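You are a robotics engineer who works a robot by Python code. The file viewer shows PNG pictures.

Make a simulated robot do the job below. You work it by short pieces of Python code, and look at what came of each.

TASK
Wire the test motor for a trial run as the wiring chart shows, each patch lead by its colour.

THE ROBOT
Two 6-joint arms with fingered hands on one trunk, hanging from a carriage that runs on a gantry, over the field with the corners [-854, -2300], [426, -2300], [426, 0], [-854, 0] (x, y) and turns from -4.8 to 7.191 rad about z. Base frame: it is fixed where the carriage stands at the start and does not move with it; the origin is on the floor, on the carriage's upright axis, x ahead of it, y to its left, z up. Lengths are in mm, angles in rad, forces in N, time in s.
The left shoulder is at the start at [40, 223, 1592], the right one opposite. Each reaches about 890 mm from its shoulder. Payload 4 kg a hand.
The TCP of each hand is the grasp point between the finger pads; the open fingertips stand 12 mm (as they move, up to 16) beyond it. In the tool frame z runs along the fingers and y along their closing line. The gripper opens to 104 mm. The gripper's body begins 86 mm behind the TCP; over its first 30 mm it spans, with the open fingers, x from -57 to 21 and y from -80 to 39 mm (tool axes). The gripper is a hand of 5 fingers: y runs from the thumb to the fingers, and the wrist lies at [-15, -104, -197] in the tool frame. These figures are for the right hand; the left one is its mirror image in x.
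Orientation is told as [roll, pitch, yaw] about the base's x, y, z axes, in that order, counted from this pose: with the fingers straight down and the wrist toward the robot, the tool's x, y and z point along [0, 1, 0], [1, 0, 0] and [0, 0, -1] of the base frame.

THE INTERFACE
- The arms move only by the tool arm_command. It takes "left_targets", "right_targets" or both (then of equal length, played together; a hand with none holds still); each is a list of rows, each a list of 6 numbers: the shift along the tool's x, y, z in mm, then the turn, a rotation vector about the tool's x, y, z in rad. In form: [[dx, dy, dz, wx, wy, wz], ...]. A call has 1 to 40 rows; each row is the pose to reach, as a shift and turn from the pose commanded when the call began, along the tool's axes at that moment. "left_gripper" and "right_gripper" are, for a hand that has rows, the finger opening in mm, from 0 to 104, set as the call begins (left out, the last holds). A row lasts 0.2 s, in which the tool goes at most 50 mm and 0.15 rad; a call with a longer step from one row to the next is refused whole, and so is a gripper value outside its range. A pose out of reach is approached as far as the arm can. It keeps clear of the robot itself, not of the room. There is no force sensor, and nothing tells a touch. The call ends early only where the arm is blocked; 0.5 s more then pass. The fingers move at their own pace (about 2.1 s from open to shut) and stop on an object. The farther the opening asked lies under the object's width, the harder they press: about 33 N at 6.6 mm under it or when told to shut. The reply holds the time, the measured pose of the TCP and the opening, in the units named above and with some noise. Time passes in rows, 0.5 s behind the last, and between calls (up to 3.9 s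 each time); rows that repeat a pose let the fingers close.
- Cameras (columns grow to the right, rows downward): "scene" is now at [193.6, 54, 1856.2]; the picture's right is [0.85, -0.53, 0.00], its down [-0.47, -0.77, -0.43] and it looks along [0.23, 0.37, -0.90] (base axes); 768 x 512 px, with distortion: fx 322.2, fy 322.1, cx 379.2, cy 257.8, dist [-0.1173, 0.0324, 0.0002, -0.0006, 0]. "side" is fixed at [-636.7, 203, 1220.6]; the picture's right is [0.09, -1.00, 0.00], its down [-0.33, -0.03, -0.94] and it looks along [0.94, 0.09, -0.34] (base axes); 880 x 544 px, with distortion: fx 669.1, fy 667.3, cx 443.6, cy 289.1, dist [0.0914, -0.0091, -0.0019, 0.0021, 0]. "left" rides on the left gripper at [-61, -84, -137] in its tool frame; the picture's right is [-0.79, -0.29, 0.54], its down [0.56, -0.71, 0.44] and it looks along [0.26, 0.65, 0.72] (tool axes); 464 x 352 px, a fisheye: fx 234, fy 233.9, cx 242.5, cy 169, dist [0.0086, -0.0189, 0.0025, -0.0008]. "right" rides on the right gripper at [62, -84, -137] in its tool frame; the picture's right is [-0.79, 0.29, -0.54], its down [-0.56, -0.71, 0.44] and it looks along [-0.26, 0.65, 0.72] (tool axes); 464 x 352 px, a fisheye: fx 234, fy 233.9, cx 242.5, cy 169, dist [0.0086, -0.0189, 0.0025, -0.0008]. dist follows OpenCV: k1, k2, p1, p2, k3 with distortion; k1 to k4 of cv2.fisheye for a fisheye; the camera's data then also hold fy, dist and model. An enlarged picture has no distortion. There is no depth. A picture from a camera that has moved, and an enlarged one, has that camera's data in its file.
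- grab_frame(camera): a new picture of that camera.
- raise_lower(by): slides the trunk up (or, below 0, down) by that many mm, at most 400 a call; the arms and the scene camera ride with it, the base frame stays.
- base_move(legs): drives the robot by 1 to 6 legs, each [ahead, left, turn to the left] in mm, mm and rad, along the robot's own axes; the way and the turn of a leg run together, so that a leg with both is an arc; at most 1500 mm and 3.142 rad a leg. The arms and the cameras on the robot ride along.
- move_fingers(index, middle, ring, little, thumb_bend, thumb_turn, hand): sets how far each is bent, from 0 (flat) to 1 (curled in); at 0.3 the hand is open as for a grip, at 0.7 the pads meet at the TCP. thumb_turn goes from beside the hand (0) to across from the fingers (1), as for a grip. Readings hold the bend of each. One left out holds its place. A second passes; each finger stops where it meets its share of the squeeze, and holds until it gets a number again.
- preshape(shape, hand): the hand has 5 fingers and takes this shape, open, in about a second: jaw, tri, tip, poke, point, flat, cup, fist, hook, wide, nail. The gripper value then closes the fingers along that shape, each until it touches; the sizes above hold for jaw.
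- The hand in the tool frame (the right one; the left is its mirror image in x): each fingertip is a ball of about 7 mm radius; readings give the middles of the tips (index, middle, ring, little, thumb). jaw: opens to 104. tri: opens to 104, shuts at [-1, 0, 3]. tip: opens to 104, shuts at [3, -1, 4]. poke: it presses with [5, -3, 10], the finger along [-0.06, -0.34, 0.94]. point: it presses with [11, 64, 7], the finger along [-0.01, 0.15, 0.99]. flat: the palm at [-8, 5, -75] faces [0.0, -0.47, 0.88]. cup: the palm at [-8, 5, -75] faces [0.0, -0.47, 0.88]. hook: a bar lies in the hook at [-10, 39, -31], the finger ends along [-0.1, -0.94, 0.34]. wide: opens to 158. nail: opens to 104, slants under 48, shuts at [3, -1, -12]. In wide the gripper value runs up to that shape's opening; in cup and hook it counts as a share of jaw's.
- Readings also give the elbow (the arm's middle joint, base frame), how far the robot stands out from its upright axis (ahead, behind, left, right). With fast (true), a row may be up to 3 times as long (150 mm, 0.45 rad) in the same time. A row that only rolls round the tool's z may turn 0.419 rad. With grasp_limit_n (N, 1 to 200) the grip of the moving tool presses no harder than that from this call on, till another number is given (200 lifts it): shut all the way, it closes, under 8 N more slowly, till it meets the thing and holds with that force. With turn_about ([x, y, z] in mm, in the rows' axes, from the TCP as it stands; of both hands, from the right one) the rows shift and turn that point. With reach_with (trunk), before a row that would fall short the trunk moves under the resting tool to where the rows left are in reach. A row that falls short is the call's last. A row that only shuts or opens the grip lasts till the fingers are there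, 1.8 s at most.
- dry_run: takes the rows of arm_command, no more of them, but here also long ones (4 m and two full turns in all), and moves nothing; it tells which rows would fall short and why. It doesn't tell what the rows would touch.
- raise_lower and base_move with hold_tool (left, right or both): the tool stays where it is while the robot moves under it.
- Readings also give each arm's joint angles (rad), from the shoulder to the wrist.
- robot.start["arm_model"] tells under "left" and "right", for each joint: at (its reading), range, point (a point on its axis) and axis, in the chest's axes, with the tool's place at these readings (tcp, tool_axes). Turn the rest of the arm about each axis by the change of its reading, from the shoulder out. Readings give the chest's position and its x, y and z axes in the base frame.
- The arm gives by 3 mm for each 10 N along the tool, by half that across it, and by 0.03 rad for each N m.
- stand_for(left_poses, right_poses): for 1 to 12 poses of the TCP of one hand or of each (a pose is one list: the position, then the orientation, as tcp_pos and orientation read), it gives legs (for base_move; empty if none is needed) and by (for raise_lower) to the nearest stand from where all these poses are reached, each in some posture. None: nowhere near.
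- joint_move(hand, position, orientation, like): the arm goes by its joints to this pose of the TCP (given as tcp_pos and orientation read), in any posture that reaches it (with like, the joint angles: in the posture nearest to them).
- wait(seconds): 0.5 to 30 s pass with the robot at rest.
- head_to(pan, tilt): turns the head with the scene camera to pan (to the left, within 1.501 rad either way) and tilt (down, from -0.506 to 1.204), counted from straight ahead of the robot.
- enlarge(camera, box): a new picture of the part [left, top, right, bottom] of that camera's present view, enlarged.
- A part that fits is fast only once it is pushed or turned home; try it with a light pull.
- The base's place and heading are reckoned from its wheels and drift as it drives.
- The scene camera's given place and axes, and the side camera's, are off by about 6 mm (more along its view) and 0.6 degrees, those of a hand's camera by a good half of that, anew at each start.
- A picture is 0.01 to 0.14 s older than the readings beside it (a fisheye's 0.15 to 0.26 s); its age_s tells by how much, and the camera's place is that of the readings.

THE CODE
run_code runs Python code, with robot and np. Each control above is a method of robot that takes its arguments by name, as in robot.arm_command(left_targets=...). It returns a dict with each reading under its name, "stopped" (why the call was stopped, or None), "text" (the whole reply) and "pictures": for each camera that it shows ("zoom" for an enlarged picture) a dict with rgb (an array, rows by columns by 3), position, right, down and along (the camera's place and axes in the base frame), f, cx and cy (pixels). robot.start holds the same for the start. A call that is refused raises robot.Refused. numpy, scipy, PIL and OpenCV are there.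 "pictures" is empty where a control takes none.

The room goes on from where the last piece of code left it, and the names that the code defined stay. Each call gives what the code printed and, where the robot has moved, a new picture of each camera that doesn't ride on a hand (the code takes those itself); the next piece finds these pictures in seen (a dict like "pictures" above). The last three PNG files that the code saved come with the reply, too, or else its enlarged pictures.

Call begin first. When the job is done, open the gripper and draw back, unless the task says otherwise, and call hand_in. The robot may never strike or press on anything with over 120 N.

Request:
begin()

```text
The code runs in /workdir/runs/start0.
t: 0.0
left_tcp_pos: [347.4, 515.0, 1103.6]
left_orientation: [-0.001, -0.001, 0.0]
left_grip_width: 103.6
left_shape: jaw
left_bend: [0.3, 0.3, 0.3, 0.3, 0.3, 0.98]
left_fingertips: [[-11.1, 57.5, 3.8], [10.2, 59.2, 4.4], [31.3, 58.8, -0.4], [54.6, 55.1, -17.9], [-0.2, -59.4, 1.9]]
left_joint angles: [-0.712, 1.117, 0.0, 1.854, 0.483, -0.422, 0.661]
left_elbow: [-37.3, 530.7, 1458.9]
right_tcp_pos: [616.7, 82.2, 1030.0]
right_orientation: [0.003, 0.0, 0.002]
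right_grip_width: 103.6
right_shape: jaw
right_bend: [0.3, 0.3, 0.3, 0.3, 0.3, 0.98]
right_fingertips: [[11.1, 57.6, 3.1], [-9.9, 58.9, 3.8], [-31.6, 58.8, 0.0], [-55.5, 54.9, -18.4], [0.1, -58.7, 2.1]]
right_joint angles: [0.866, -0.382, 0.0, 0.223, 2.423, 0.581, -2.424]
right_elbow: [306.1, -93.5, 1407.7]
trunk travel left (down, up): [-765.0, 35.0]
robot x, y, heading: [2.3, -0.3, 0.002]
stands out: [693.0, 107.0, 606.0, 295.0]
chest position: [-0.4, 0.8, 1591.3]
chest axes: [[1.0, 0.0, 0.0], [0.0, 1.0, 0.0], [0.0, 0.0, 1.0]]
head pan, tilt: [1.018, 1.126]
at 0 s; pictures: scene, side
```

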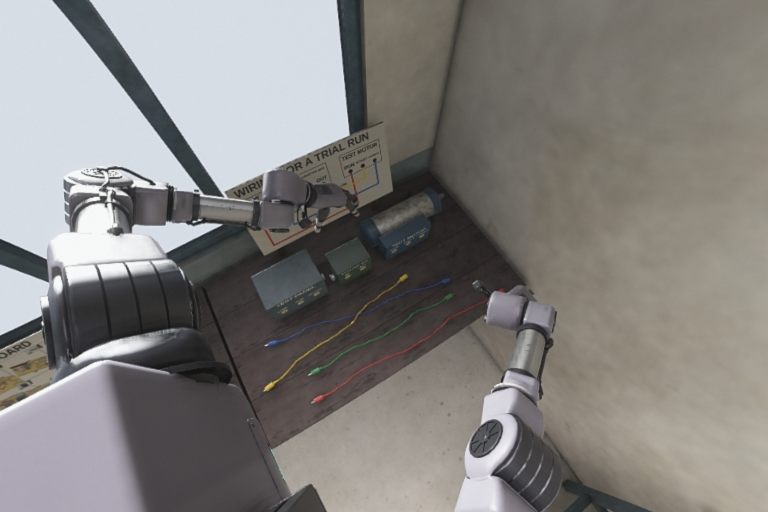

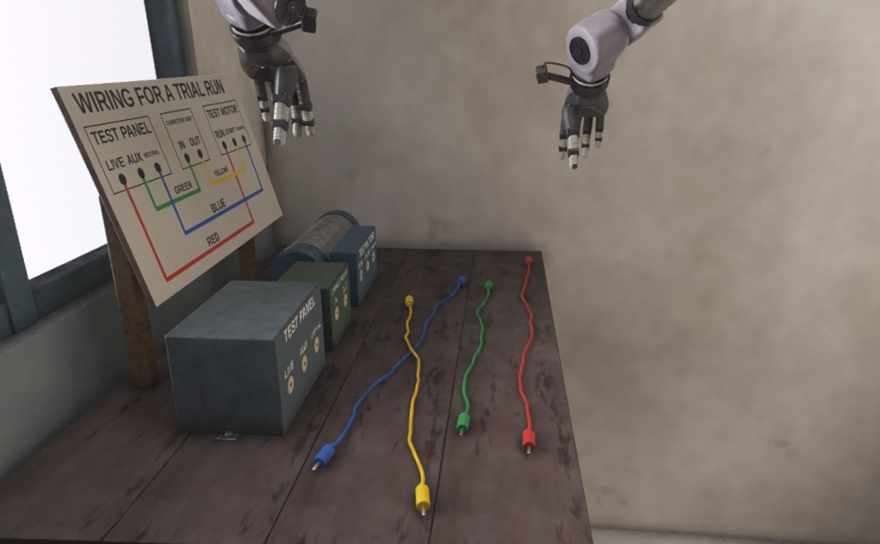

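```python
import json
print(robot.start.keys())
print(robot.start["arm_model"])
for k,v in robot.start["pictures"].items():
    print(k,{a:b for a,b in v.items() if a!='rgb'})
r=robot.enlarge(camera="side",box=[40,60,300,320])
r=robot.enlarge(camera="side",box=[250,200,410,440])
r=robot.enlarge(camera="scene",box=[240,170,460,330])
print(r['text'])
```

```text
dict_keys(['stopped', 'text', 't', 'left_tcp_pos', 'left_orientation', 'left_grip_width', 'left_shape', 'left_bend', 'left_fingertips', 'left_joint angles', 'left_elbow', 'right_tcp_pos', 'right_orientation', 'right_grip_width', 'right_shape', 'right_bend', 'right_fingertips', 'right_joint angles', 'right_elbow', 'trunk travel left (down, up)', 'robot x, y, heading', 'stands out', 'chest position', 'chest axes', 'head pan, tilt', 'pictures', 'arm_model'])
{'left': {'at': [-0.71192, 1.11719, 0.0, 1.85441, 0.48311, -0.42167, 0.66183], 'range': [[-1.15192, 2.96706], [-0.40143, 2.56563], [0.0, 0.0], [0.03491, 2.51327], [-2.86234, 2.86234], [-2.00713, 2.00713], [-3.00197, 3.00197]], 'point': [[40.0, 152.3, 0.0], [40.0, 223.0, 0.0], [10.5, 315.8, -34.2], [-35.6, 532.3, -133.9], [42.3, 533.6, -201.9], [242.5, 530.1, -291.0], [275.6, 530.1, -334.9]], 'axis': [[0.0, -1.0, 0.0], [0.7572, 0.0, -0.6532], [0.0, 0.0, 0.0], [-0.5872, -0.4382, -0.6806], [-0.807, 0.2515, 0.5343], [-0.4907, -0.7889, -0.3698], [-0.6019, 0.0, 0.7986]], 'slides': [False, False, False, False, False, False, False], 'tcp': [346.9, 515.1, -488.2], 'tool_axes': [[0.0, 1.0, -0.0001], [1.0, 0.0, 0.0001], [0.0001, -0.0001, -1.0]]}, 'right': {'at': [0.86603, -0.38153, 0.0, 0.22305, 2.42339, 0.58172, -2.42391], 'range': [[-1.15192, 2.96706], [-0.40143, 2.56563], [0.0, 0.0], [0.03491, 2.51327], [-2.86234, 2.86234], [-2.00713, 2.00713], [-3.00197, 3.00197]], 'point':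 [[40.0, -152.4, 0.0], [40.0, -223.0, 0.0], [113.0, -184.6, -62.1], [302.9, -94.9, -183.8], [370.8, -56.5, -251.7], [512.8, 66.9, -364.1], [545.9, 67.0, -408.1]], 'axis': [[0.0, -1.0, 0.0], [-0.6479, 0.0, -0.7617], [0.0, 0.0, 0.0], [0.2836, -0.9281, -0.2412], [0.8328, 0.3631, -0.4178], [-0.5264, 0.7531, -0.3948], [0.6017, 0.0019, -0.7987]], 'slides': [False, False, False, False, False, False, False], 'tcp': [617.2, 82.3, -561.4], 'tool_axes': [[-0.0014, 1.0, 0.0013], [1.0, 0.0014, -0.0001], [-0.0001, 0.0013, -1.0]]}}
scene {'position': array([ 193.6,   54. , 1856.2]), 'right': array([ 0.8508, -0.5254,  0.    ]), 'down': array([-0.4741, -0.7678, -0.431 ]), 'along': array([ 0.2265,  0.3667, -0.9023]), 'f': 322.2, 'cx': 379.2, 'cy': 257.8, 'fy': 322.1, 'dist': array([-0.1173,  0.0324,  0.0002, -0.0006,  0.    ]), 'model': 'radial', 'age_s': 0.039}
right {'position': array([ 533.2,  142.4, 1167.2]), 'right': array([ 0.2893, -0.7887,  0.5424]), 'down': array([-0.7058, -0.5585, -0.4358]), 'along': array([ 0.6466, -0.2568, -0.7183]), 'f': 234.0, 'cx': 242.5, 'cy': 169.0, 'fy': 233.9, 'dist': array([ 0.0086, -0.0189,  0.0025, -0.0008]), 'model': 'fisheye', 'age_s': 0.233}
left {'position': array([ 263.4,  453. , 1240.1]), 'right': array([-0.2896, -0.7882, -0.5429]), 'down': array([-0.7055,  0.5592, -0.4354]), 'along': array([ 0.6469,  0.2569, -0.7181]), 'f': 234.0, 'cx': 242.5, 'cy': 169.0, 'fy': 233.9, 'dist': array([ 0.0086, -0.0189,  0.0025, -0.0008]), 'model': 'fisheye', 'age_s': 0.183}
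side {'position': array([-636.7,  203. , 1220.6]), 'right': array([ 0.0909, -0.9959,  0.    ]), 'down': array([-0.3345, -0.0305, -0.9419]), 'along': array([ 0.938 ,  0.0856, -0.3359]), 'f': 669.1, 'cx': 443.6, 'cy': 289.1, 'fy': 667.3, 'dist': array([ 0.0914, -0.0091, -0.0019,  0.0021,  0.    ]), 'model': 'radial', 'age_s': 0.037}
3.11 times; it has an f, cx and cy of its own
at 0 s; pictures: 002_zoom.png, 003_zoom.png, 004_zoom.png
```

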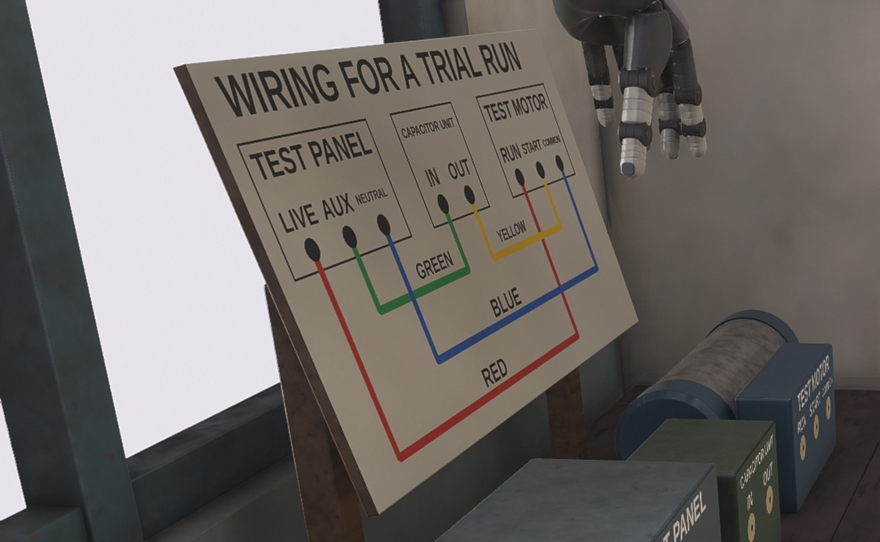

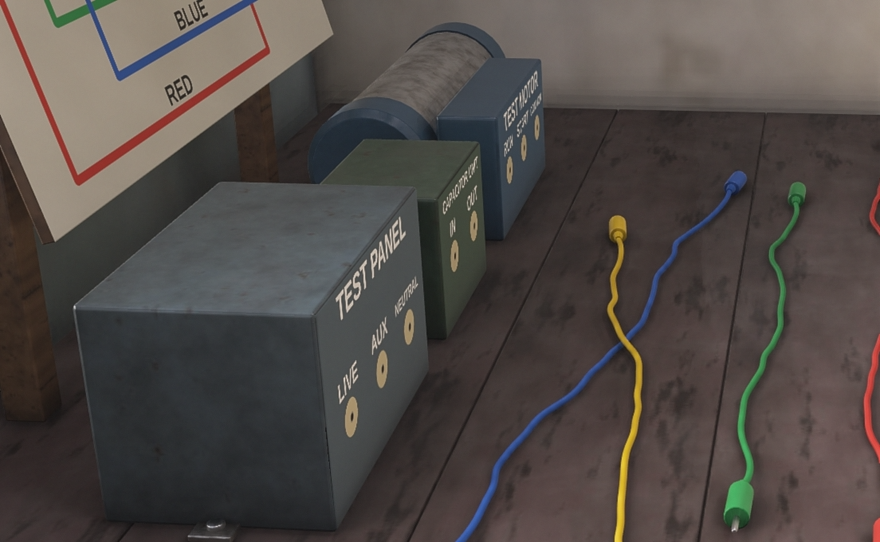

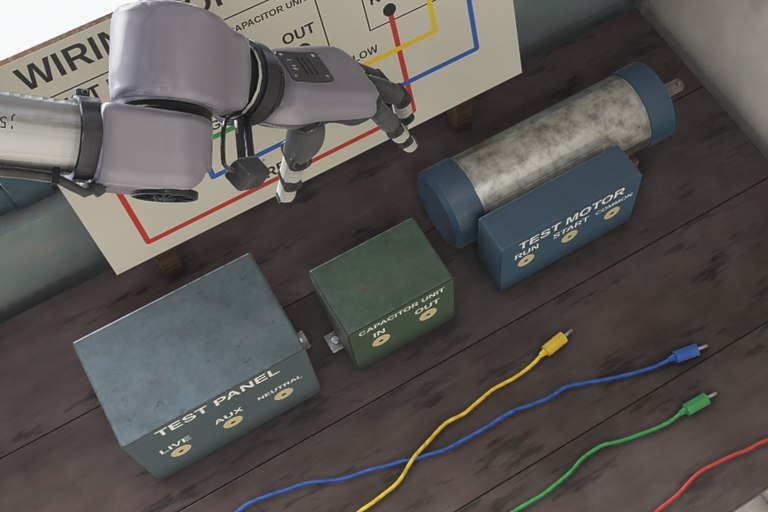

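```python
import cv2, numpy as np
from PIL import Image
from scipy.spatial.transform import Rotation as Rot
np.set_printoptions(precision=3,suppress=True,linewidth=160)
def Kmat(c): return np.array([[c['f'],0,c['cx']],[0,c.get('fy',c['f']),c['cy']],[0,0,1.]])
def Rcam(c): return np.array([c['right'],c['down'],c['along']]).T
def ray(c,uv):
    p=np.array(uv,float).reshape(1,1,2); m=c.get('model')
    if m=='fisheye': n=cv2.fisheye.undistortPoints(p,Kmat(c),np.array(c['dist'],float))[0,0]
    elif m=='radial': n=cv2.undistortPointsIter(p,Kmat(c),np.array(c['dist'],float),None,None,(3,100,1e-9))[0,0]
    else: n=np.array([(uv[0]-c['cx'])/c['f'],(uv[1]-c['cy'])/c.get('fy',c['f'])])
    d=Rcam(c)@np.array([n[0],n[1],1.]); return np.array(c['position'],float),d/np.linalg.norm(d)
def proj(c,P):
    P=np.array(P,float).reshape(-1,3); q=(P-c['position'])@Rcam(c); m=c.get('model')
    if m=='fisheye': u=cv2.fisheye.projectPoints(q.reshape(-1,1,3),np.zeros(3),np.zeros(3),Kmat(c),np.array(c['dist'],float))[0]
    elif m=='radial': u=cv2.projectPoints(q,np.zeros(3),np.zeros(3),Kmat(c),np.array(c['dist'],float))[0]
    else: u=np.c_[q[:,0]/q[:,2]*c['f']+c['cx'],q[:,1]/q[:,2]*c.get('fy',c['f'])+c['cy']]
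    return u.reshape(-1,2).squeeze()
def tri(*obs):
    A=np.zeros((3,3));b=np.zeros(3);rs=[ray(c,uv) for c,uv in obs]
    for o,d in rs:
        M=np.eye(3)-np.outer(d,d);A+=M;b+=M@o
    P=np.linalg.solve(A,b)
    return P,[float(np.round(np.linalg.norm(np.cross(P-o,d)),1)) for o,d in rs]
def onplane(c,uv,ax,val):
    o,d=ray(c,uv); return o+d*(val-o[ax])/d[ax]
def save(c,name,scale=1):
    im=c['rgb'] if isinstance(c,dict) else c
    if scale!=1: im=cv2.resize(im,None,fx=scale,fy=scale,interpolation=cv2.INTER_CUBIC)
    Image.fromarray(np.ascontiguousarray(im).astype(np.uint8)).save(name)
def zoom(cam,box): return robot.enlarge(camera=cam,box=[int(round(b)) for b in box])['pictures']['zoom']
zs1=zoom("side",[250,200,410,440]); zc1=zoom("scene",[240,170,460,330])
print({a:b for a,b in zs1.items() if a!='rgb'})
S={'LIVE':((351,416),(181,451)),'AUX':((382,369),(232,422)),'NEU':((409,326),(283,393)),'IN':((454,256),(381,340)),'OUT':((474,226),(429,314)),'RUN':((509,170),(526,260)),'START':((524,148),(569,236)),'COM':((537,127),(612,213))}
for k,(a,b) in S.items(): print(k,tri((zs1,a),(zc1,b)))
sc=robot.start['pictures']['scene']; sd=robot.start['pictures']['side']
Pl={'blueL':((324,456),(271,343)),'yelL':((422,497),(270,386)),'grL':((463,422),(316,371)),'redL':((528,439),(319,398)),'yelR':((409,300),(403,278)),'blueR':((463,279),(445,281)),'grR':((489,285),(449,296)),'redR':((529,260),(503,290))}
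for k,(a,b) in Pl.items(): print(k,tri((sd,a),(sc,b)))
print(tri((zs1,(338,527)),(zc1,(160,479))), tri((zs1,(315,318)),(zc1,(122,445))))
save(robot.start['pictures']['left'],'l.png',2);save(robot.start['pictures']['right'],'r.png',2)
```

```text
{'position': array([-636.7,  203. , 1220.6]), 'right': array([ 0.091, -0.996,  0.   ]), 'down': array([-0.335, -0.03 , -0.942]), 'along': array([ 0.938,  0.086, -0.336]), 'f': 1511.9, 'cx': 695.3, 'cy': 201.2, 'age_s': 0.037}
LIVE (array([ 82.207, 461.602, 833.679]), [4.2, 4.2])
AUX (array([141.259, 461.823, 833.57 ]), [4.5, 4.5])
NEU (array([201.826, 462.325, 833.7  ]), [4.5, 4.5])
IN (array([321.273, 462.141, 832.725]), [3.4, 3.4])
OUT (array([382.122, 461.856, 832.162]), [3.1, 3.1])
RUN (array([510.533, 462.14 , 832.561]), [2.5, 2.5])
START (array([569.644, 461.815, 832.707]), [2.8, 2.8])
COM (array([629.312, 461.331, 833.113]), [2.0, 2.0])
blueL (array([ -6.906, 400.87 , 794.387]), [6.6, 6.6])
yelL (array([-67.986, 281.26 , 792.529]), [4.3, 4.3])
grL (array([ 79.604, 248.275, 792.821]), [3.7, 3.7])
redL (array([ 49.213, 170.899, 792.751]), [4.0, 4.0])
yelR (array([490.119, 371.081, 794.568]), [2.3, 2.3])
blueR (array([609.459, 281.319, 797.433]), [3.0, 3.0])
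grR (array([589.486, 229.601, 793.382]), [3.0, 3.0])
redR (array([769.433, 146.01 , 790.594]), [1.1, 1.1])
(array([ 45.106, 462.224, 787.218]), [5.6, 5.6]) (array([ 44.848, 464.541, 909.53 ]), [6.1, 6.1])
at 0 s; pictures: l.png, r.png
```

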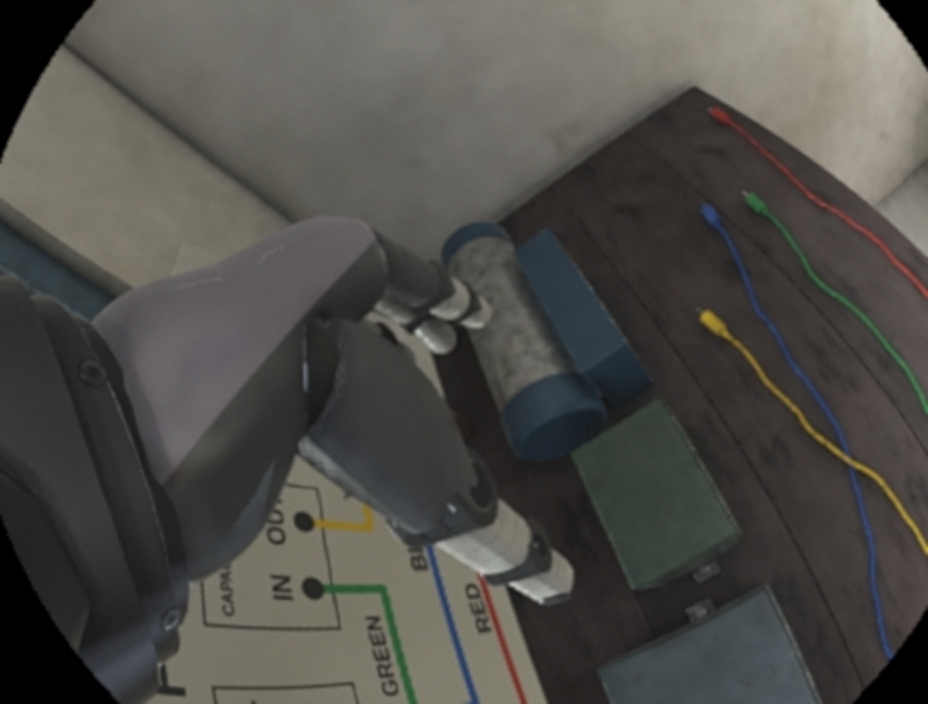

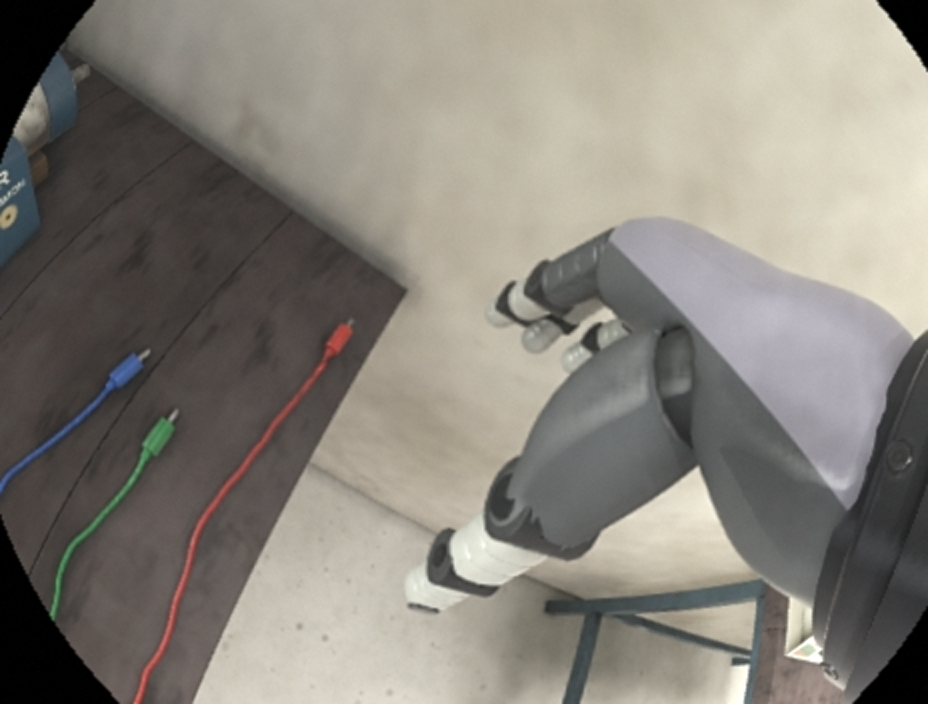

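```python
z1=zoom("side",[400,400,546,490]); z2=zoom("right",[40,150,190,240]); z3=zoom("scene",[380,250,508,335])
for z in (z1,z2,z3): print({a:b for a,b in z.items() if a!='rgb'}, z['rgb'].shape)
```

```text
{'position': array([-636.7,  203. , 1220.6]), 'right': array([ 0.091, -0.996,  0.   ]), 'down': array([-0.335, -0.03 , -0.942]), 'along': array([ 0.938,  0.086, -0.336]), 'f': 4049.4, 'cx': 263.4, 'cy': -670.0, 'age_s': 0.037} (542, 880, 3)
{'position': array([ 533.2,  142.4, 1167.2]), 'right': array([ 0.289, -0.789,  0.542]), 'down': array([-0.706, -0.558, -0.436]), 'along': array([ 0.647, -0.257, -0.718]), 'f': 456.8, 'cx': 568.1, 'cy': 157.4, 'age_s': 0.233} (464, 464, 3)
{'position': array([ 193.6,   54. , 1856.2]), 'right': array([ 0.851, -0.525,  0.   ]), 'down': array([-0.474, -0.768, -0.431]), 'along': array([ 0.227,  0.367, -0.902]), 'f': 1883.0, 'cx': -4.9, 'cy': 47.5, 'age_s': 0.039} (512, 768, 3)
at 0 s; pictures: 007_zoom.png, 008_zoom.png, 009_zoom.png
```

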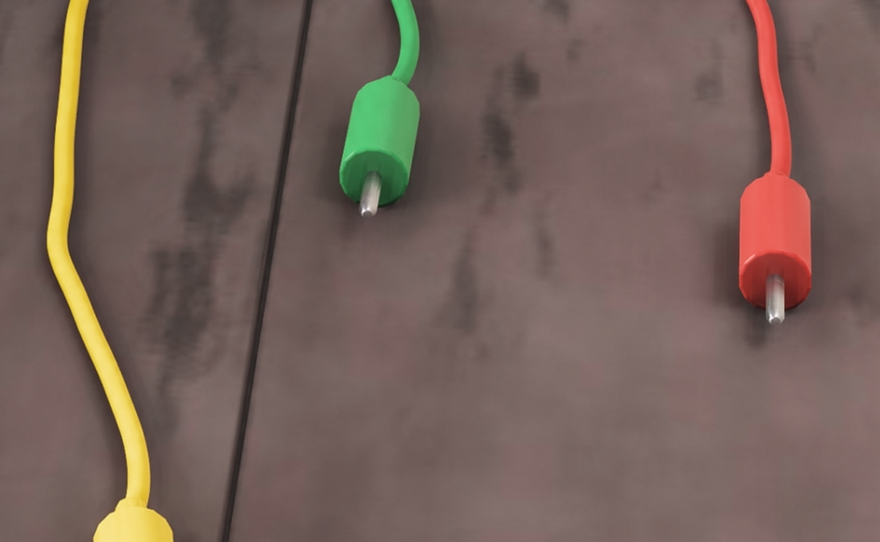

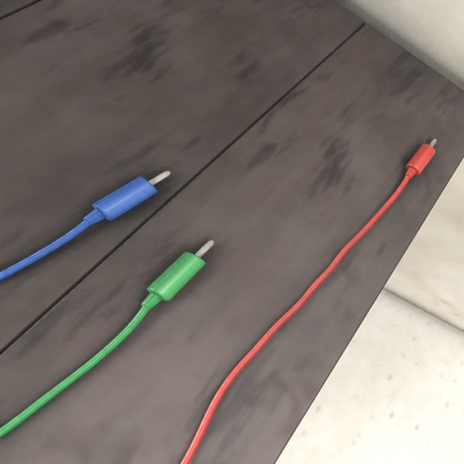

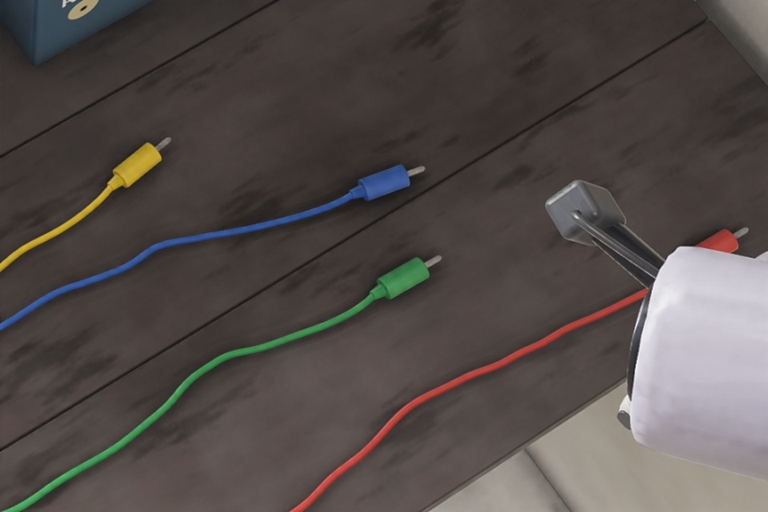

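```python
R0=np.array([[0,1,0],[1,0,0],[0,0,-1.]]).T
def ori2R(o): return Rot.from_euler('xyz',o).as_matrix()@R0
def R2ori(R): return Rot.from_matrix(R@R0.T).as_euler('xyz')
last={}
def upd(r):
    last.update({k:v for k,v in r.items() if k not in('pictures',)}); 
    if r.get('stopped'): print('STOPPED',r['stopped'])
    return r
upd(robot.start)
def grip(h,w,n=1,**kw):
    return upd(robot.arm_command(**{h+'_targets':[[0]*6]*n,h+'_gripper':w},**kw))
for sh in ['tri','tip','nail']:
    r=upd(robot.preshape(shape=sh,hand='right'))
    print(sh,r['right_grip_width'],r['right_fingertips'],r['right_bend'])
    for w in (40,24,14):
        r=grip('right',w)
        print('  ',w,r['right_grip_width'],r['right_fingertips'],r['right_bend'])
    z=zoom('side',[500,50,680,180]); save(z,f's_{sh}.png')
print(r['text'])
```

```text
tri 103.6 [[11.1, 57.6, 3.1], [-9.9, 58.9, 3.8], [-26.5, -7.6, -50.9], [-41.7, -10.5, -54.4], [0.1, -58.7, 2.1]] [0.3, 0.3, 0.92, 0.92, 0.3, 0.98]
   40 36.9 [[8.3, 27.1, 3.8], [-9.7, 27.0, 4.5], [-25.4, -7.7, -54.5], [-41.7, -10.2, -62.2], [0.6, -28.9, 2.8]] [0.54, 0.55, 0.95, 0.96, 0.56, 1.0]
   24 23.4 [[7.3, 18.6, 3.8], [-10.4, 18.5, 4.0], [-25.4, -7.7, -54.5], [-41.7, -10.2, -62.2], [-0.4, -20.0, 2.5]] [0.61, 0.61, 0.95, 0.96, 0.62, 1.0]
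   14 13.5 [[6.8, 14.1, 4.0], [-9.2, 13.4, 4.1], [-25.3, -6.7, -55.6], [-41.7, -10.2, -62.2], [-0.3, -14.6, 3.1]] [0.65, 0.65, 0.95, 0.96, 0.65, 1.0]
tip 93.5 [[11.2, 56.7, 3.0], [-10.1, -5.5, -44.5], [-25.3, -6.7, -55.6], [-41.7, -10.2, -62.2], [-0.6, -58.3, 1.8]] [0.32, 0.92, 0.95, 0.96, 0.34, 0.98]
   40 38.5 [[7.5, 26.2, 4.5], [-9.8, -4.2, -47.3], [-26.0, -6.2, -55.0], [-41.7, -10.2, -62.2], [-0.2, -27.7, 3.7]] [0.55, 0.93, 0.95, 0.96, 0.57, 1.0]
   24 20.7 [[7.3, 13.9, 3.0], [-9.7, -4.1, -47.4], [-25.5, -6.9, -55.8], [-41.7, -8.9, -62.5], [0.0, -14.0, 1.8]] [0.66, 0.94, 0.96, 0.97, 0.63, 1.0]
   14 14.5 [[5.9, 11.4, 3.2], [-10.1, -4.0, -47.2], [-25.5, -6.9, -55.8], [-41.5, -10.4, -62.0], [-0.2, -12.3, 2.3]] [0.68, 0.93, 0.95, 0.97, 0.65, 1.0]
nail 102.3 [[10.8, 56.5, 4.1], [-10.1, -4.0, -47.2], [-27.2, -6.8, -54.7], [-41.5, -10.4, -62.0], [0.0, -59.2, 2.0]] [0.32, 0.93, 0.95, 0.96, 0.33, 0.98]
   40 40.0 [[8.1, 25.6, -11.7], [-10.1, -4.0, -47.2], [-27.2, -6.8, -54.7], [-42.4, -9.6, -60.9], [0.0, -28.1, -13.3]] [0.65, 0.93, 0.95, 0.96, 0.43, 1.0]
   24 23.1 [[7.1, 16.6, -12.3], [-10.1, -4.0, -47.2], [-27.2, -6.8, -54.7], [-42.3, -10.6, -62.2], [-0.2, -18.2, -13.9]] [0.72, 0.93, 0.95, 0.96, 0.5, 1.0]
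   14 12.2 [[6.8, 11.8, -12.4], [-10.1, -4.0, -47.2], [-26.5, -7.2, -55.8], [-42.3, -10.6, -62.2], [0.2, -13.9, -14.3]] [0.73, 0.93, 0.95, 0.96, 0.5, 1.0]
t: 14.8
left_tcp_pos: [347.4, 515.0, 1103.6]
left_orientation: [-0.001, -0.001, 0.0]
left_grip_width: 103.6
left_shape: jaw
left_bend: [0.3, 0.3, 0.3, 0.3, 0.3, 0.98]
left_fingertips: [[-11.1, 57.5, 3.8], [10.2, 59.2, 4.4], [31.3, 58.8, -0.4], [54.6, 55.1, -17.9], [-0.2, -59.4, 1.9]]
left_joint angles: [-0.712, 1.117, 0.0, 1.854, 0.483, -0.422, 0.661]
left_elbow: [-37.3, 530.7, 1458.9]
right_tcp_pos: [616.7, 82.2, 1030.0]
right_orientation: [0.003, 0.0, 0.002]
right_grip_width: 12.2
right_shape: nail
right_bend: [0.73, 0.93, 0.95, 0.96, 0.5, 1.0]
right_fingertips: [[6.8, 11.8, -12.4], [-10.1, -4.0, -47.2], [-26.5, -7.2, -55.8], [-42.3, -10.6, -62.2], [0.2, -13.9, -14.3]]
right_joint angles: [0.866, -0.382, 0.0, 0.223, 2.423, 0.581, -2.424]
right_elbow: [306.1, -93.5, 1407.7]
right joints allow a turn about the tool's z of: [0.0, -0.175]
trunk travel left (down, up): [-765.0, 35.0]
robot x, y, heading: [2.3, -0.3, 0.002]
stands out: [673.0, 107.0, 606.0, 295.0]
chest position: [-0.4, 0.8, 1591.3]
chest axes: [[1.0, 0.0, 0.0], [0.0, 1.0, 0.0], [0.0, 0.0, 1.0]]
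head pan, tilt: [1.018, 1.126]
at 15 s; pictures: scene, side, s_tri.png, s_tip.png, s_nail.png
```

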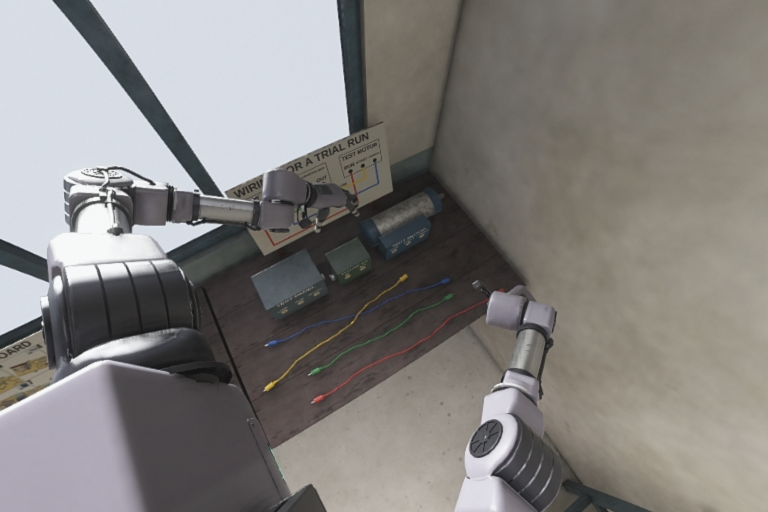

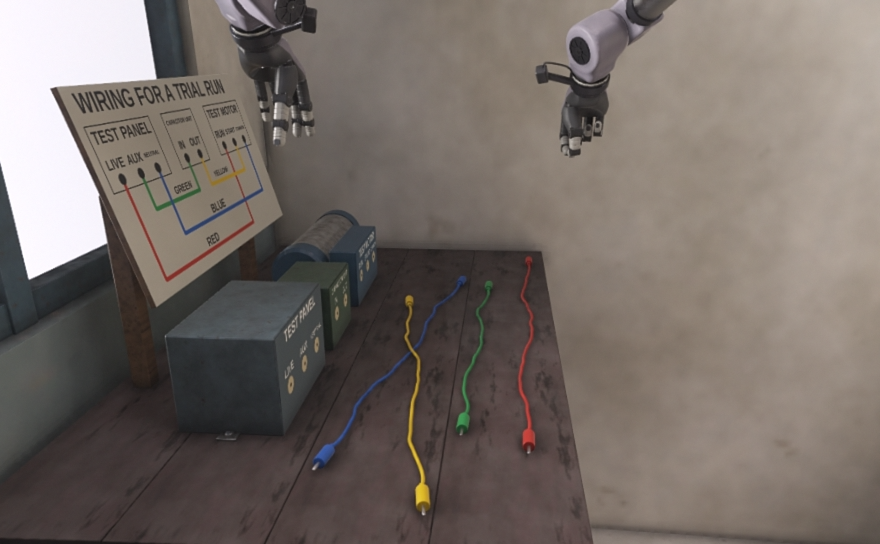

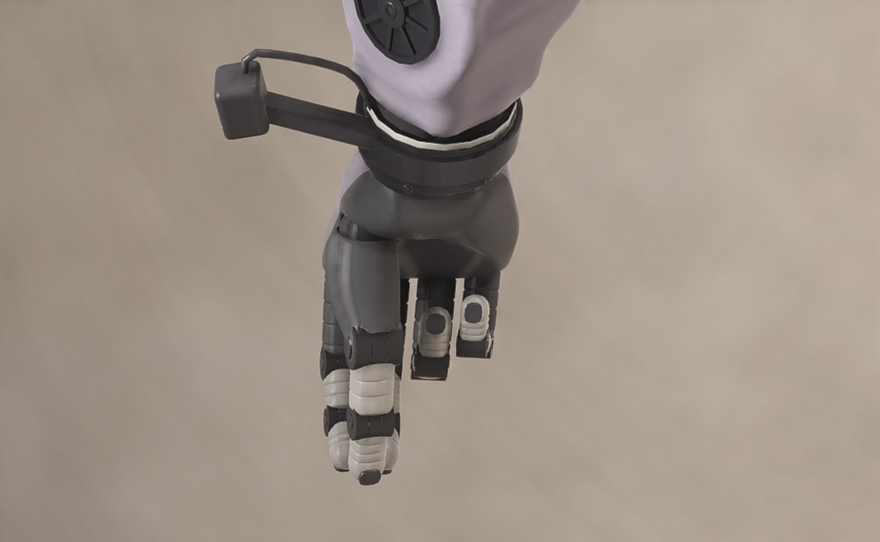

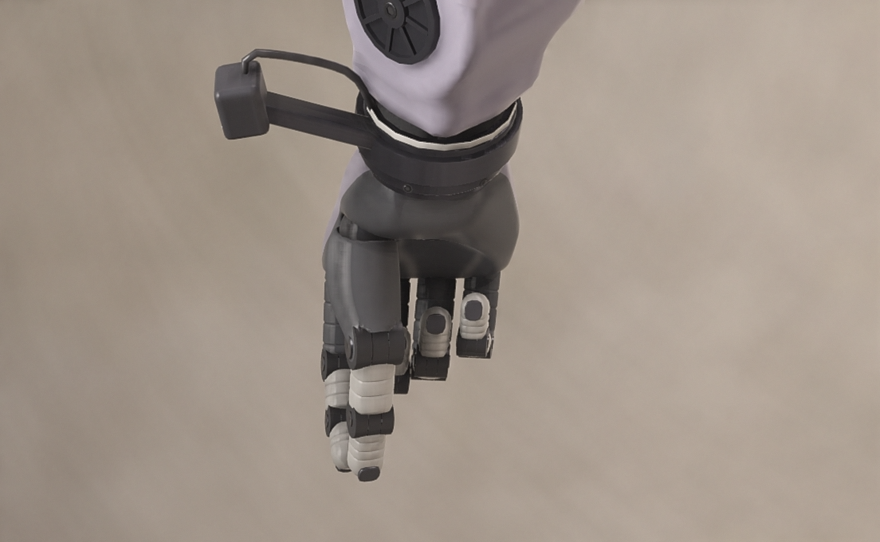

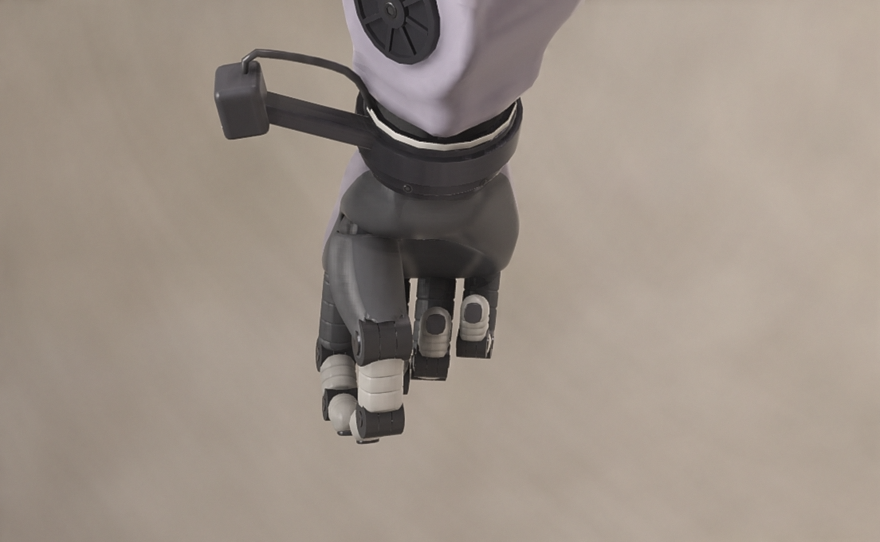

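```python
from scipy.optimize import least_squares
AM=robot.start['arm_model']
IDX=[0,1,3,4,5,6]
def fk(h,q,pts=False):
    m=AM[h];R=np.eye(3);t=np.zeros(3);P=[]
    for i in range(7):
        p=np.array(m['point'][i]);P.append(R@p+t)
        if i==2: continue
        a=np.array(m['axis'][i]);a=a/np.linalg.norm(a)
        Ri=Rot.from_rotvec(a*(q[i]-m['at'][i])).as_matrix()
        t=t+R@(p-Ri@p);R=R@Ri
    o=(R@np.array(m['tcp'])+t,R@np.array(m['tool_axes']).T)
    return o+(np.array(P),) if pts else o
def Rz(a): return Rot.from_euler('z',a).as_matrix()
def ik(h,p,R,stand,q0):
    Rc=Rz(stand[3]);pc=Rc.T@(np.array(p)-stand[:3]);Rr=Rc.T@R
    rg=np.array(AM[h]['range'])[IDX]
    def f(x):
        q=np.zeros(7);q[IDX]=x;a,b=fk(h,q)
        return np.r_[a-pc,200*Rot.from_matrix(b@Rr.T).as_rotvec()]
    x0=np.clip(np.array(q0)[IDX],rg[:,0]+1e-3,rg[:,1]-1e-3)
    s=least_squares(f,x0,bounds=(rg[:,0],rg[:,1]),max_nfev=60)
    q=np.zeros(7);q[IDX]=s.x
    return q,np.linalg.norm(s.fun),np.min(np.minimum(s.x-rg[:,0],rg[:,1]-s.x))
def iks(h,p,R,stand):
    out=[]
    for q0 in ([.3,.3,0,1.2,0,.5,0],[.3,.3,0,1.2,0,-.5,0],[.3,.3,0,1.2,2,.8,-2],[.3,.3,0,1.2,-2,.8,2],[.3,.3,0,1.2,1.5,-.8,1.5],[.3,.3,0,1.2,-1.5,-.8,-1.5],[.3,.3,0,1.2,1.5,.8,1.5],[.3,.3,0,1.2,-1.5,.8,-1.5]):
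        q,e,m=ik(h,p,R,np.array(stand,float),q0)
        if e<1 and not any(np.abs(q-o).max()<.05 for o in out): out.append(q)
    return out
def toolR(h,pindir,tilt=0.0,lean=0.0):
    # pindir: world azimuth of the pin; tilt: hand leans back (away from pin)
    s=1 if h=='right' else -1
    a=np.array([np.cos(pindir),np.sin(pindir),0]);z=np.array([0,0,-1.])
    x=s*a;y=np.cross(z,x);R=np.array([x,y,z]).T
    R=R@Rot.from_rotvec([lean,0,0]).as_matrix()@Rot.from_rotvec([0,s*tilt,0]).as_matrix()
    return R
print(toolR('right',np.pi/2,0.17))
for st in ([0,0,1400,np.pi/2],[100,-50,1400,np.pi/2],[0,0,1350,np.pi/4],[300,-50,1400,np.pi/2]):
    print('stand',st)
    for nm,h,p,pd in [('pickYL','right',[-68,281,796],np.pi),('pickRL','right',[49,171,796],np.pi),('LIVE','right',[82,445,836],np.pi/2),('OUT','right',[382,445,836],np.pi/2),('COM','right',[630,445,836],np.pi/2),('pickYR r','right',[490,371,796],0.15),('pickYR l','left',[490,371,796],0.15),('START l','left',[570,445,836],np.pi/2),('IN l','left',[321,445,836],np.pi/2)]:
        print('  ',nm,iks(h,p,toolR(h,pd,0.15),st))
```

```text
[[ 0.     1.     0.   ]
 [ 0.986 -0.     0.169]
 [ 0.169  0.    -0.986]]
stand [0, 0, 1400, 1.5707963267948966]
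   pickYL []
   pickRL [array([-0.867, -0.268,  0.   ,  1.851, -2.861,  0.375,  2.702])]
   LIVE []
   OUT [array([ 0.054,  0.288,  0.   ,  1.593,  2.783,  1.515, -1.521]), array([ 0.067,  0.012,  0.   ,  1.381, -0.652, -1.352,  1.736])]
   COM [array([ 0.198,  0.491,  0.   ,  1.004, -0.179, -1.05 ,  1.638])]
   pickYR r [array([ 0.409,  0.256,  0.   ,  0.778, -0.078, -1.786,  2.873])]
   pickYR l []
   START l []
   IN l []
stand [100, -50, 1400, 1.5707963267948966]
   pickYL []
   pickRL []
   LIVE []
   OUT [array([ 0.196,  0.011,  0.   ,  1.465,  2.506,  1.523, -1.536]), array([ 0.219, -0.19 ,  0.   ,  1.159, -0.863, -1.352,  1.839])]
   COM [array([ 0.281,  0.293,  0.   ,  1.03 , -0.387, -1.17 ,  1.688])]
   pickYR r [array([ 0.544,  0.076,  0.   ,  0.627, -0.184, -1.784,  2.999])]
   pickYR l []
   START l []
   IN l []
stand [0, 0, 1350, 0.7853981633974483]
   pickYL []
   pickRL []
   LIVE []
   OUT []
   COM []
   pickYR r []
   pickYR l []
   START l []
   IN l []
stand [300, -50, 1400, 1.5707963267948966]
   pickYL []
   pickRL []
   LIVE []
   OUT []
   COM [array([ 0.198,  0.128,  0.   ,  1.453,  2.623,  1.507, -1.541]), array([ 0.217, -0.095,  0.   ,  1.184, -0.765, -1.341,  1.795])]
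   pickYR r []
   pickYR l []
   START l []
   IN l []
at 15 s; pictures: none, as the robot has not moved
```

```python
print('bench far corner',tri((sd,(541,251)),(robot.start['pictures']['right'],(203.5,145))))
print('chart BR',tri((sd,(283,214)),(sc,(393,192))),'TR',tri((sd,(222,73)),(sc,(383,121))),'BL',tri((sd,(157,305)),(sc,(264,257))))
print('edge near',onplane(sd,(592,543),2,786))
def evalpath(h,poses,st,q0):
    q=q0;ms=[];qs=[]
    for p,R in poses:
        q,e,m=ik(h,p,R,np.array(st,float),q)
        if e>1: return -e/100,qs
        ms.append(min(m,abs(q[5])-0.1,q[3]-0.2));qs.append(q)
    return min(ms),qs
import itertools,time
def search(h,poses,xs,ys,zs,hs,q0s):
    res=[]
    for st in itertools.product(xs,ys,zs,hs):
        for q0 in q0s:
            m,qs=evalpath(h,poses,st,q0)
            if m>0: res.append((round(m,2),st,qs))
    res.sort(key=lambda a:-a[0]);return res
t0=time.time()
poses=[([570,445,836],toolR('right',np.pi/2,.17)),([570,330,880],toolR('right',np.pi/2,.17)),([490,371,796],toolR('right',0.15,.17))]
res=search('right',poses,[0,120,240,360],[0,-100],[1250,1350,1450],[0.9,1.2,1.57,1.9],[[.2,.3,0,1.1,-.3,-1.1,1.7]])
for a in res[:6]: print(a[0],a[1],a[2])
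print(time.time()-t0)
```

```text
bench far corner (array([871.509, 111.736, 781.797]), [2.4, 2.4])
chart BR (array([608.423, 630.439, 919.816]), [0.8, 0.8]) TR (array([ 615.904,  718.788, 1173.879]), [2.5, 2.5]) BL (array([110.705, 630.175, 921.617]), [3.3, 3.3])
edge near [-111.498  112.924  786.   ]
0.09 (120, 0, 1350, 1.2) [array([ 0.349, -0.193,  0.   ,  1.147, -0.794, -1.207,  1.473]), array([ 0.046, -0.172,  0.   ,  1.712, -0.715, -1.364,  1.238]), array([ 0.597, -0.27 ,  0.   ,  0.635, -0.554, -1.842,  2.913])]
0.02 (0, 0, 1350, 1.57) [array([ 0.081,  0.461,  0.   ,  1.379, -0.193, -1.311,  1.661]), array([-0.42 ,  0.782,  0.   ,  1.882,  0.041, -1.421,  1.967]), array([ 0.332,  0.28 ,  0.   ,  1.056, -0.067, -1.985,  2.866])]
12.79085636138916
at 15 s; pictures: none, as the robot has not moved
```

```python
def fastik(h,p,R,stand,q0,it=25):
    Rc=Rz(stand[3]);pc=Rc.T@(np.array(p)-np.array(stand[:3]));Rr=Rc.T@R
    m=AM[h];q=np.array(q0,float);rg=np.array(m['range'])
    for k in range(it):
        Rr_=np.eye(3);t=np.zeros(3);ax=[];pt=[]
        for i in IDX:
            p0=PT[h][i];a=AX[h][i];ax.append(Rr_@a);pt.append(Rr_@p0+t)
            Ri=cv2.Rodrigues(a*(q[i]-m['at'][i]))[0];t=t+Rr_@(p0-Ri@p0);Rr_=Rr_@Ri
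        P=Rr_@TC[h]+t;Q=Rr_@TA[h]
        e=np.r_[pc-P,200*cv2.Rodrigues(Rr@Q.T)[0].ravel()]
        if np.linalg.norm(e)<.3: break
        ax=np.array(ax);J=np.r_[np.cross(ax,P-np.array(pt)).T,200*ax.T]
        d=np.linalg.solve(J.T@J+30*np.eye(6),J.T@e);d*=min(1,.5/np.abs(d).max());q[IDX]+=d
    x=q[IDX]
    return q,np.linalg.norm(e),np.min(np.minimum(x-rg[IDX,0],rg[IDX,1]-x))
PT={h:np.array(AM[h]['point']) for h in('left','right')}
AX={h:np.array([np.array(a)/max(1e-9,np.linalg.norm(a)) for a in AM[h]['axis']]) for h in('left','right')}
TC={h:np.array(AM[h]['tcp']) for h in PT};TA={h:Rot.from_matrix(np.array(AM[h]['tool_axes']).T).as_matrix() for h in PT}
def evalpath(h,poses,st,q0):
    q=q0;ms=[];qs=[]
    for p,R in poses:
        q,e,m=fastik(h,p,R,st,q)
        if e>1: return -e/100,qs
        ms.append(min(m,abs(q[5])-0.1,q[3]-0.2));qs.append(q)
    return min(ms),qs
QA=[.2,.3,0,1.1,-.3,-1.1,1.7];QB=[.2,.3,0,1.1,-.3,-1.5,2.6];QC=[.2,.3,0,1.1,2.,1.5,-1];QD=[.2,.3,0,1.1,-2.,1.5,-1];QE=[.2,.3,0,1.1,0,-.6,0.3]
t0=time.time()
for nm,p,az in [('YR',[490,371,796],.15),('RR',[769,146,796],0),('GR',[589,230,796],0),('BR',[609,281,796],-.2)]:
    res=search('right',[(p,toolR('right',az,.15))],[p[0]-650,p[0]-500,p[0]-350,p[0]-200],[0,-100,-250],[1300,1400,1500],[0.6,0.9,1.2,1.57,1.9],[QB])
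    print(nm)
    for a in res[:5]: print('  ',a[0],a[1],a[2])
print(time.time()-t0)
```

```text
YR
   0.23 (-160, 0, 1300, 1.57) [array([ 0.59 ,  0.535,  0.   ,  0.609, -0.009, -1.774,  2.608])]
   0.18 (-10, -100, 1300, 1.57) [array([ 0.791,  0.253,  0.   ,  0.46 , -0.172, -1.831,  2.812])]
   0.15 (-10, 0, 1300, 1.2) [array([ 0.74 , -0.063,  0.   ,  0.593, -0.453, -1.86 ,  2.714])]
   0.14 (-10, 0, 1400, 1.57) [array([ 0.425,  0.27 ,  0.   ,  0.743, -0.074, -1.765,  2.861])]
   0.01 (-160, 0, 1300, 1.9) [array([-0.218,  1.012,  0.   ,  1.119,  0.882, -1.744,  2.988])]
RR
   0.37 (119, 0, 1400, 1.2) [array([ 0.414,  0.329,  0.   ,  0.698, -0.146, -1.625,  2.637])]
   0.26 (269, 0, 1400, 0.9) [array([ 0.345, -0.138,  0.   ,  0.898, -0.588, -1.737,  2.648])]
   0.22 (119, 0, 1300, 0.9) [array([ 0.651,  0.069,  0.   ,  0.732, -0.467, -1.792,  2.459])]
   0.21 (119, -100, 1400, 1.57) [array([ 0.254,  0.577,  0.   ,  0.711,  0.237, -1.641,  2.792])]
   0.18 (269, -100, 1400, 1.2) [array([ 0.403,  0.028,  0.   ,  0.842, -0.329, -1.805,  2.818])]
GR
   0.18 (-61, 0, 1400, 1.57) [array([ 0.168,  0.598,  0.   ,  0.814,  0.288, -1.668,  2.817])]
   0.18 (89, 0, 1400, 1.2) [array([ 0.347,  0.039,  0.   ,  0.927, -0.323, -1.83 ,  2.803])]
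   0.12 (-61, 0, 1300, 1.2) [array([ 0.576,  0.288,  0.   ,  0.81 , -0.22 , -1.886,  2.584])]
   0.1 (-61, -100, 1300, 1.57) [array([ 0.437,  0.601,  0.   ,  0.811,  0.172, -1.907,  2.757])]
   0.1 (-61, -100, 1400, 1.9) [array([ 0.257,  0.754,  0.   ,  0.302,  0.501, -1.432,  2.755])]
BR
   0.04 (109, 0, 1300, 0.9) [array([ 0.848, -0.236,  0.   ,  0.376, -0.436, -1.845,  2.961])]
   0.0 (-41, 0, 1300, 1.57) [array([ 0.269,  0.698,  0.   ,  0.99 ,  0.439, -2.003,  2.993])]
   0.0 (-41, 0, 1400, 1.9) [array([-0.05 ,  0.822,  0.   ,  0.624,  0.827, -1.554,  2.998])]
4.632795810699463
at 15 s; pictures: none, as the robot has not moved
```

```python
ims=[]
for pan,tilt in [(1.5,1.0),(0,1.0),(-1.5,1.0)]:
    r=upd(robot.head_to(pan=pan,tilt=tilt)); c=robot.grab_frame(camera='scene')['pictures']['scene']; save(c,f'h{pan}.png'); print(c['position'])
```

```text
[ 165.3   72.3 1864.7]
[ 232.8   -0.3 1864.8]
[ 165.2  -72.9 1864.8]
at 20 s; pictures: scene, side, h1.5.png, h0.png, h-1.5.png
```

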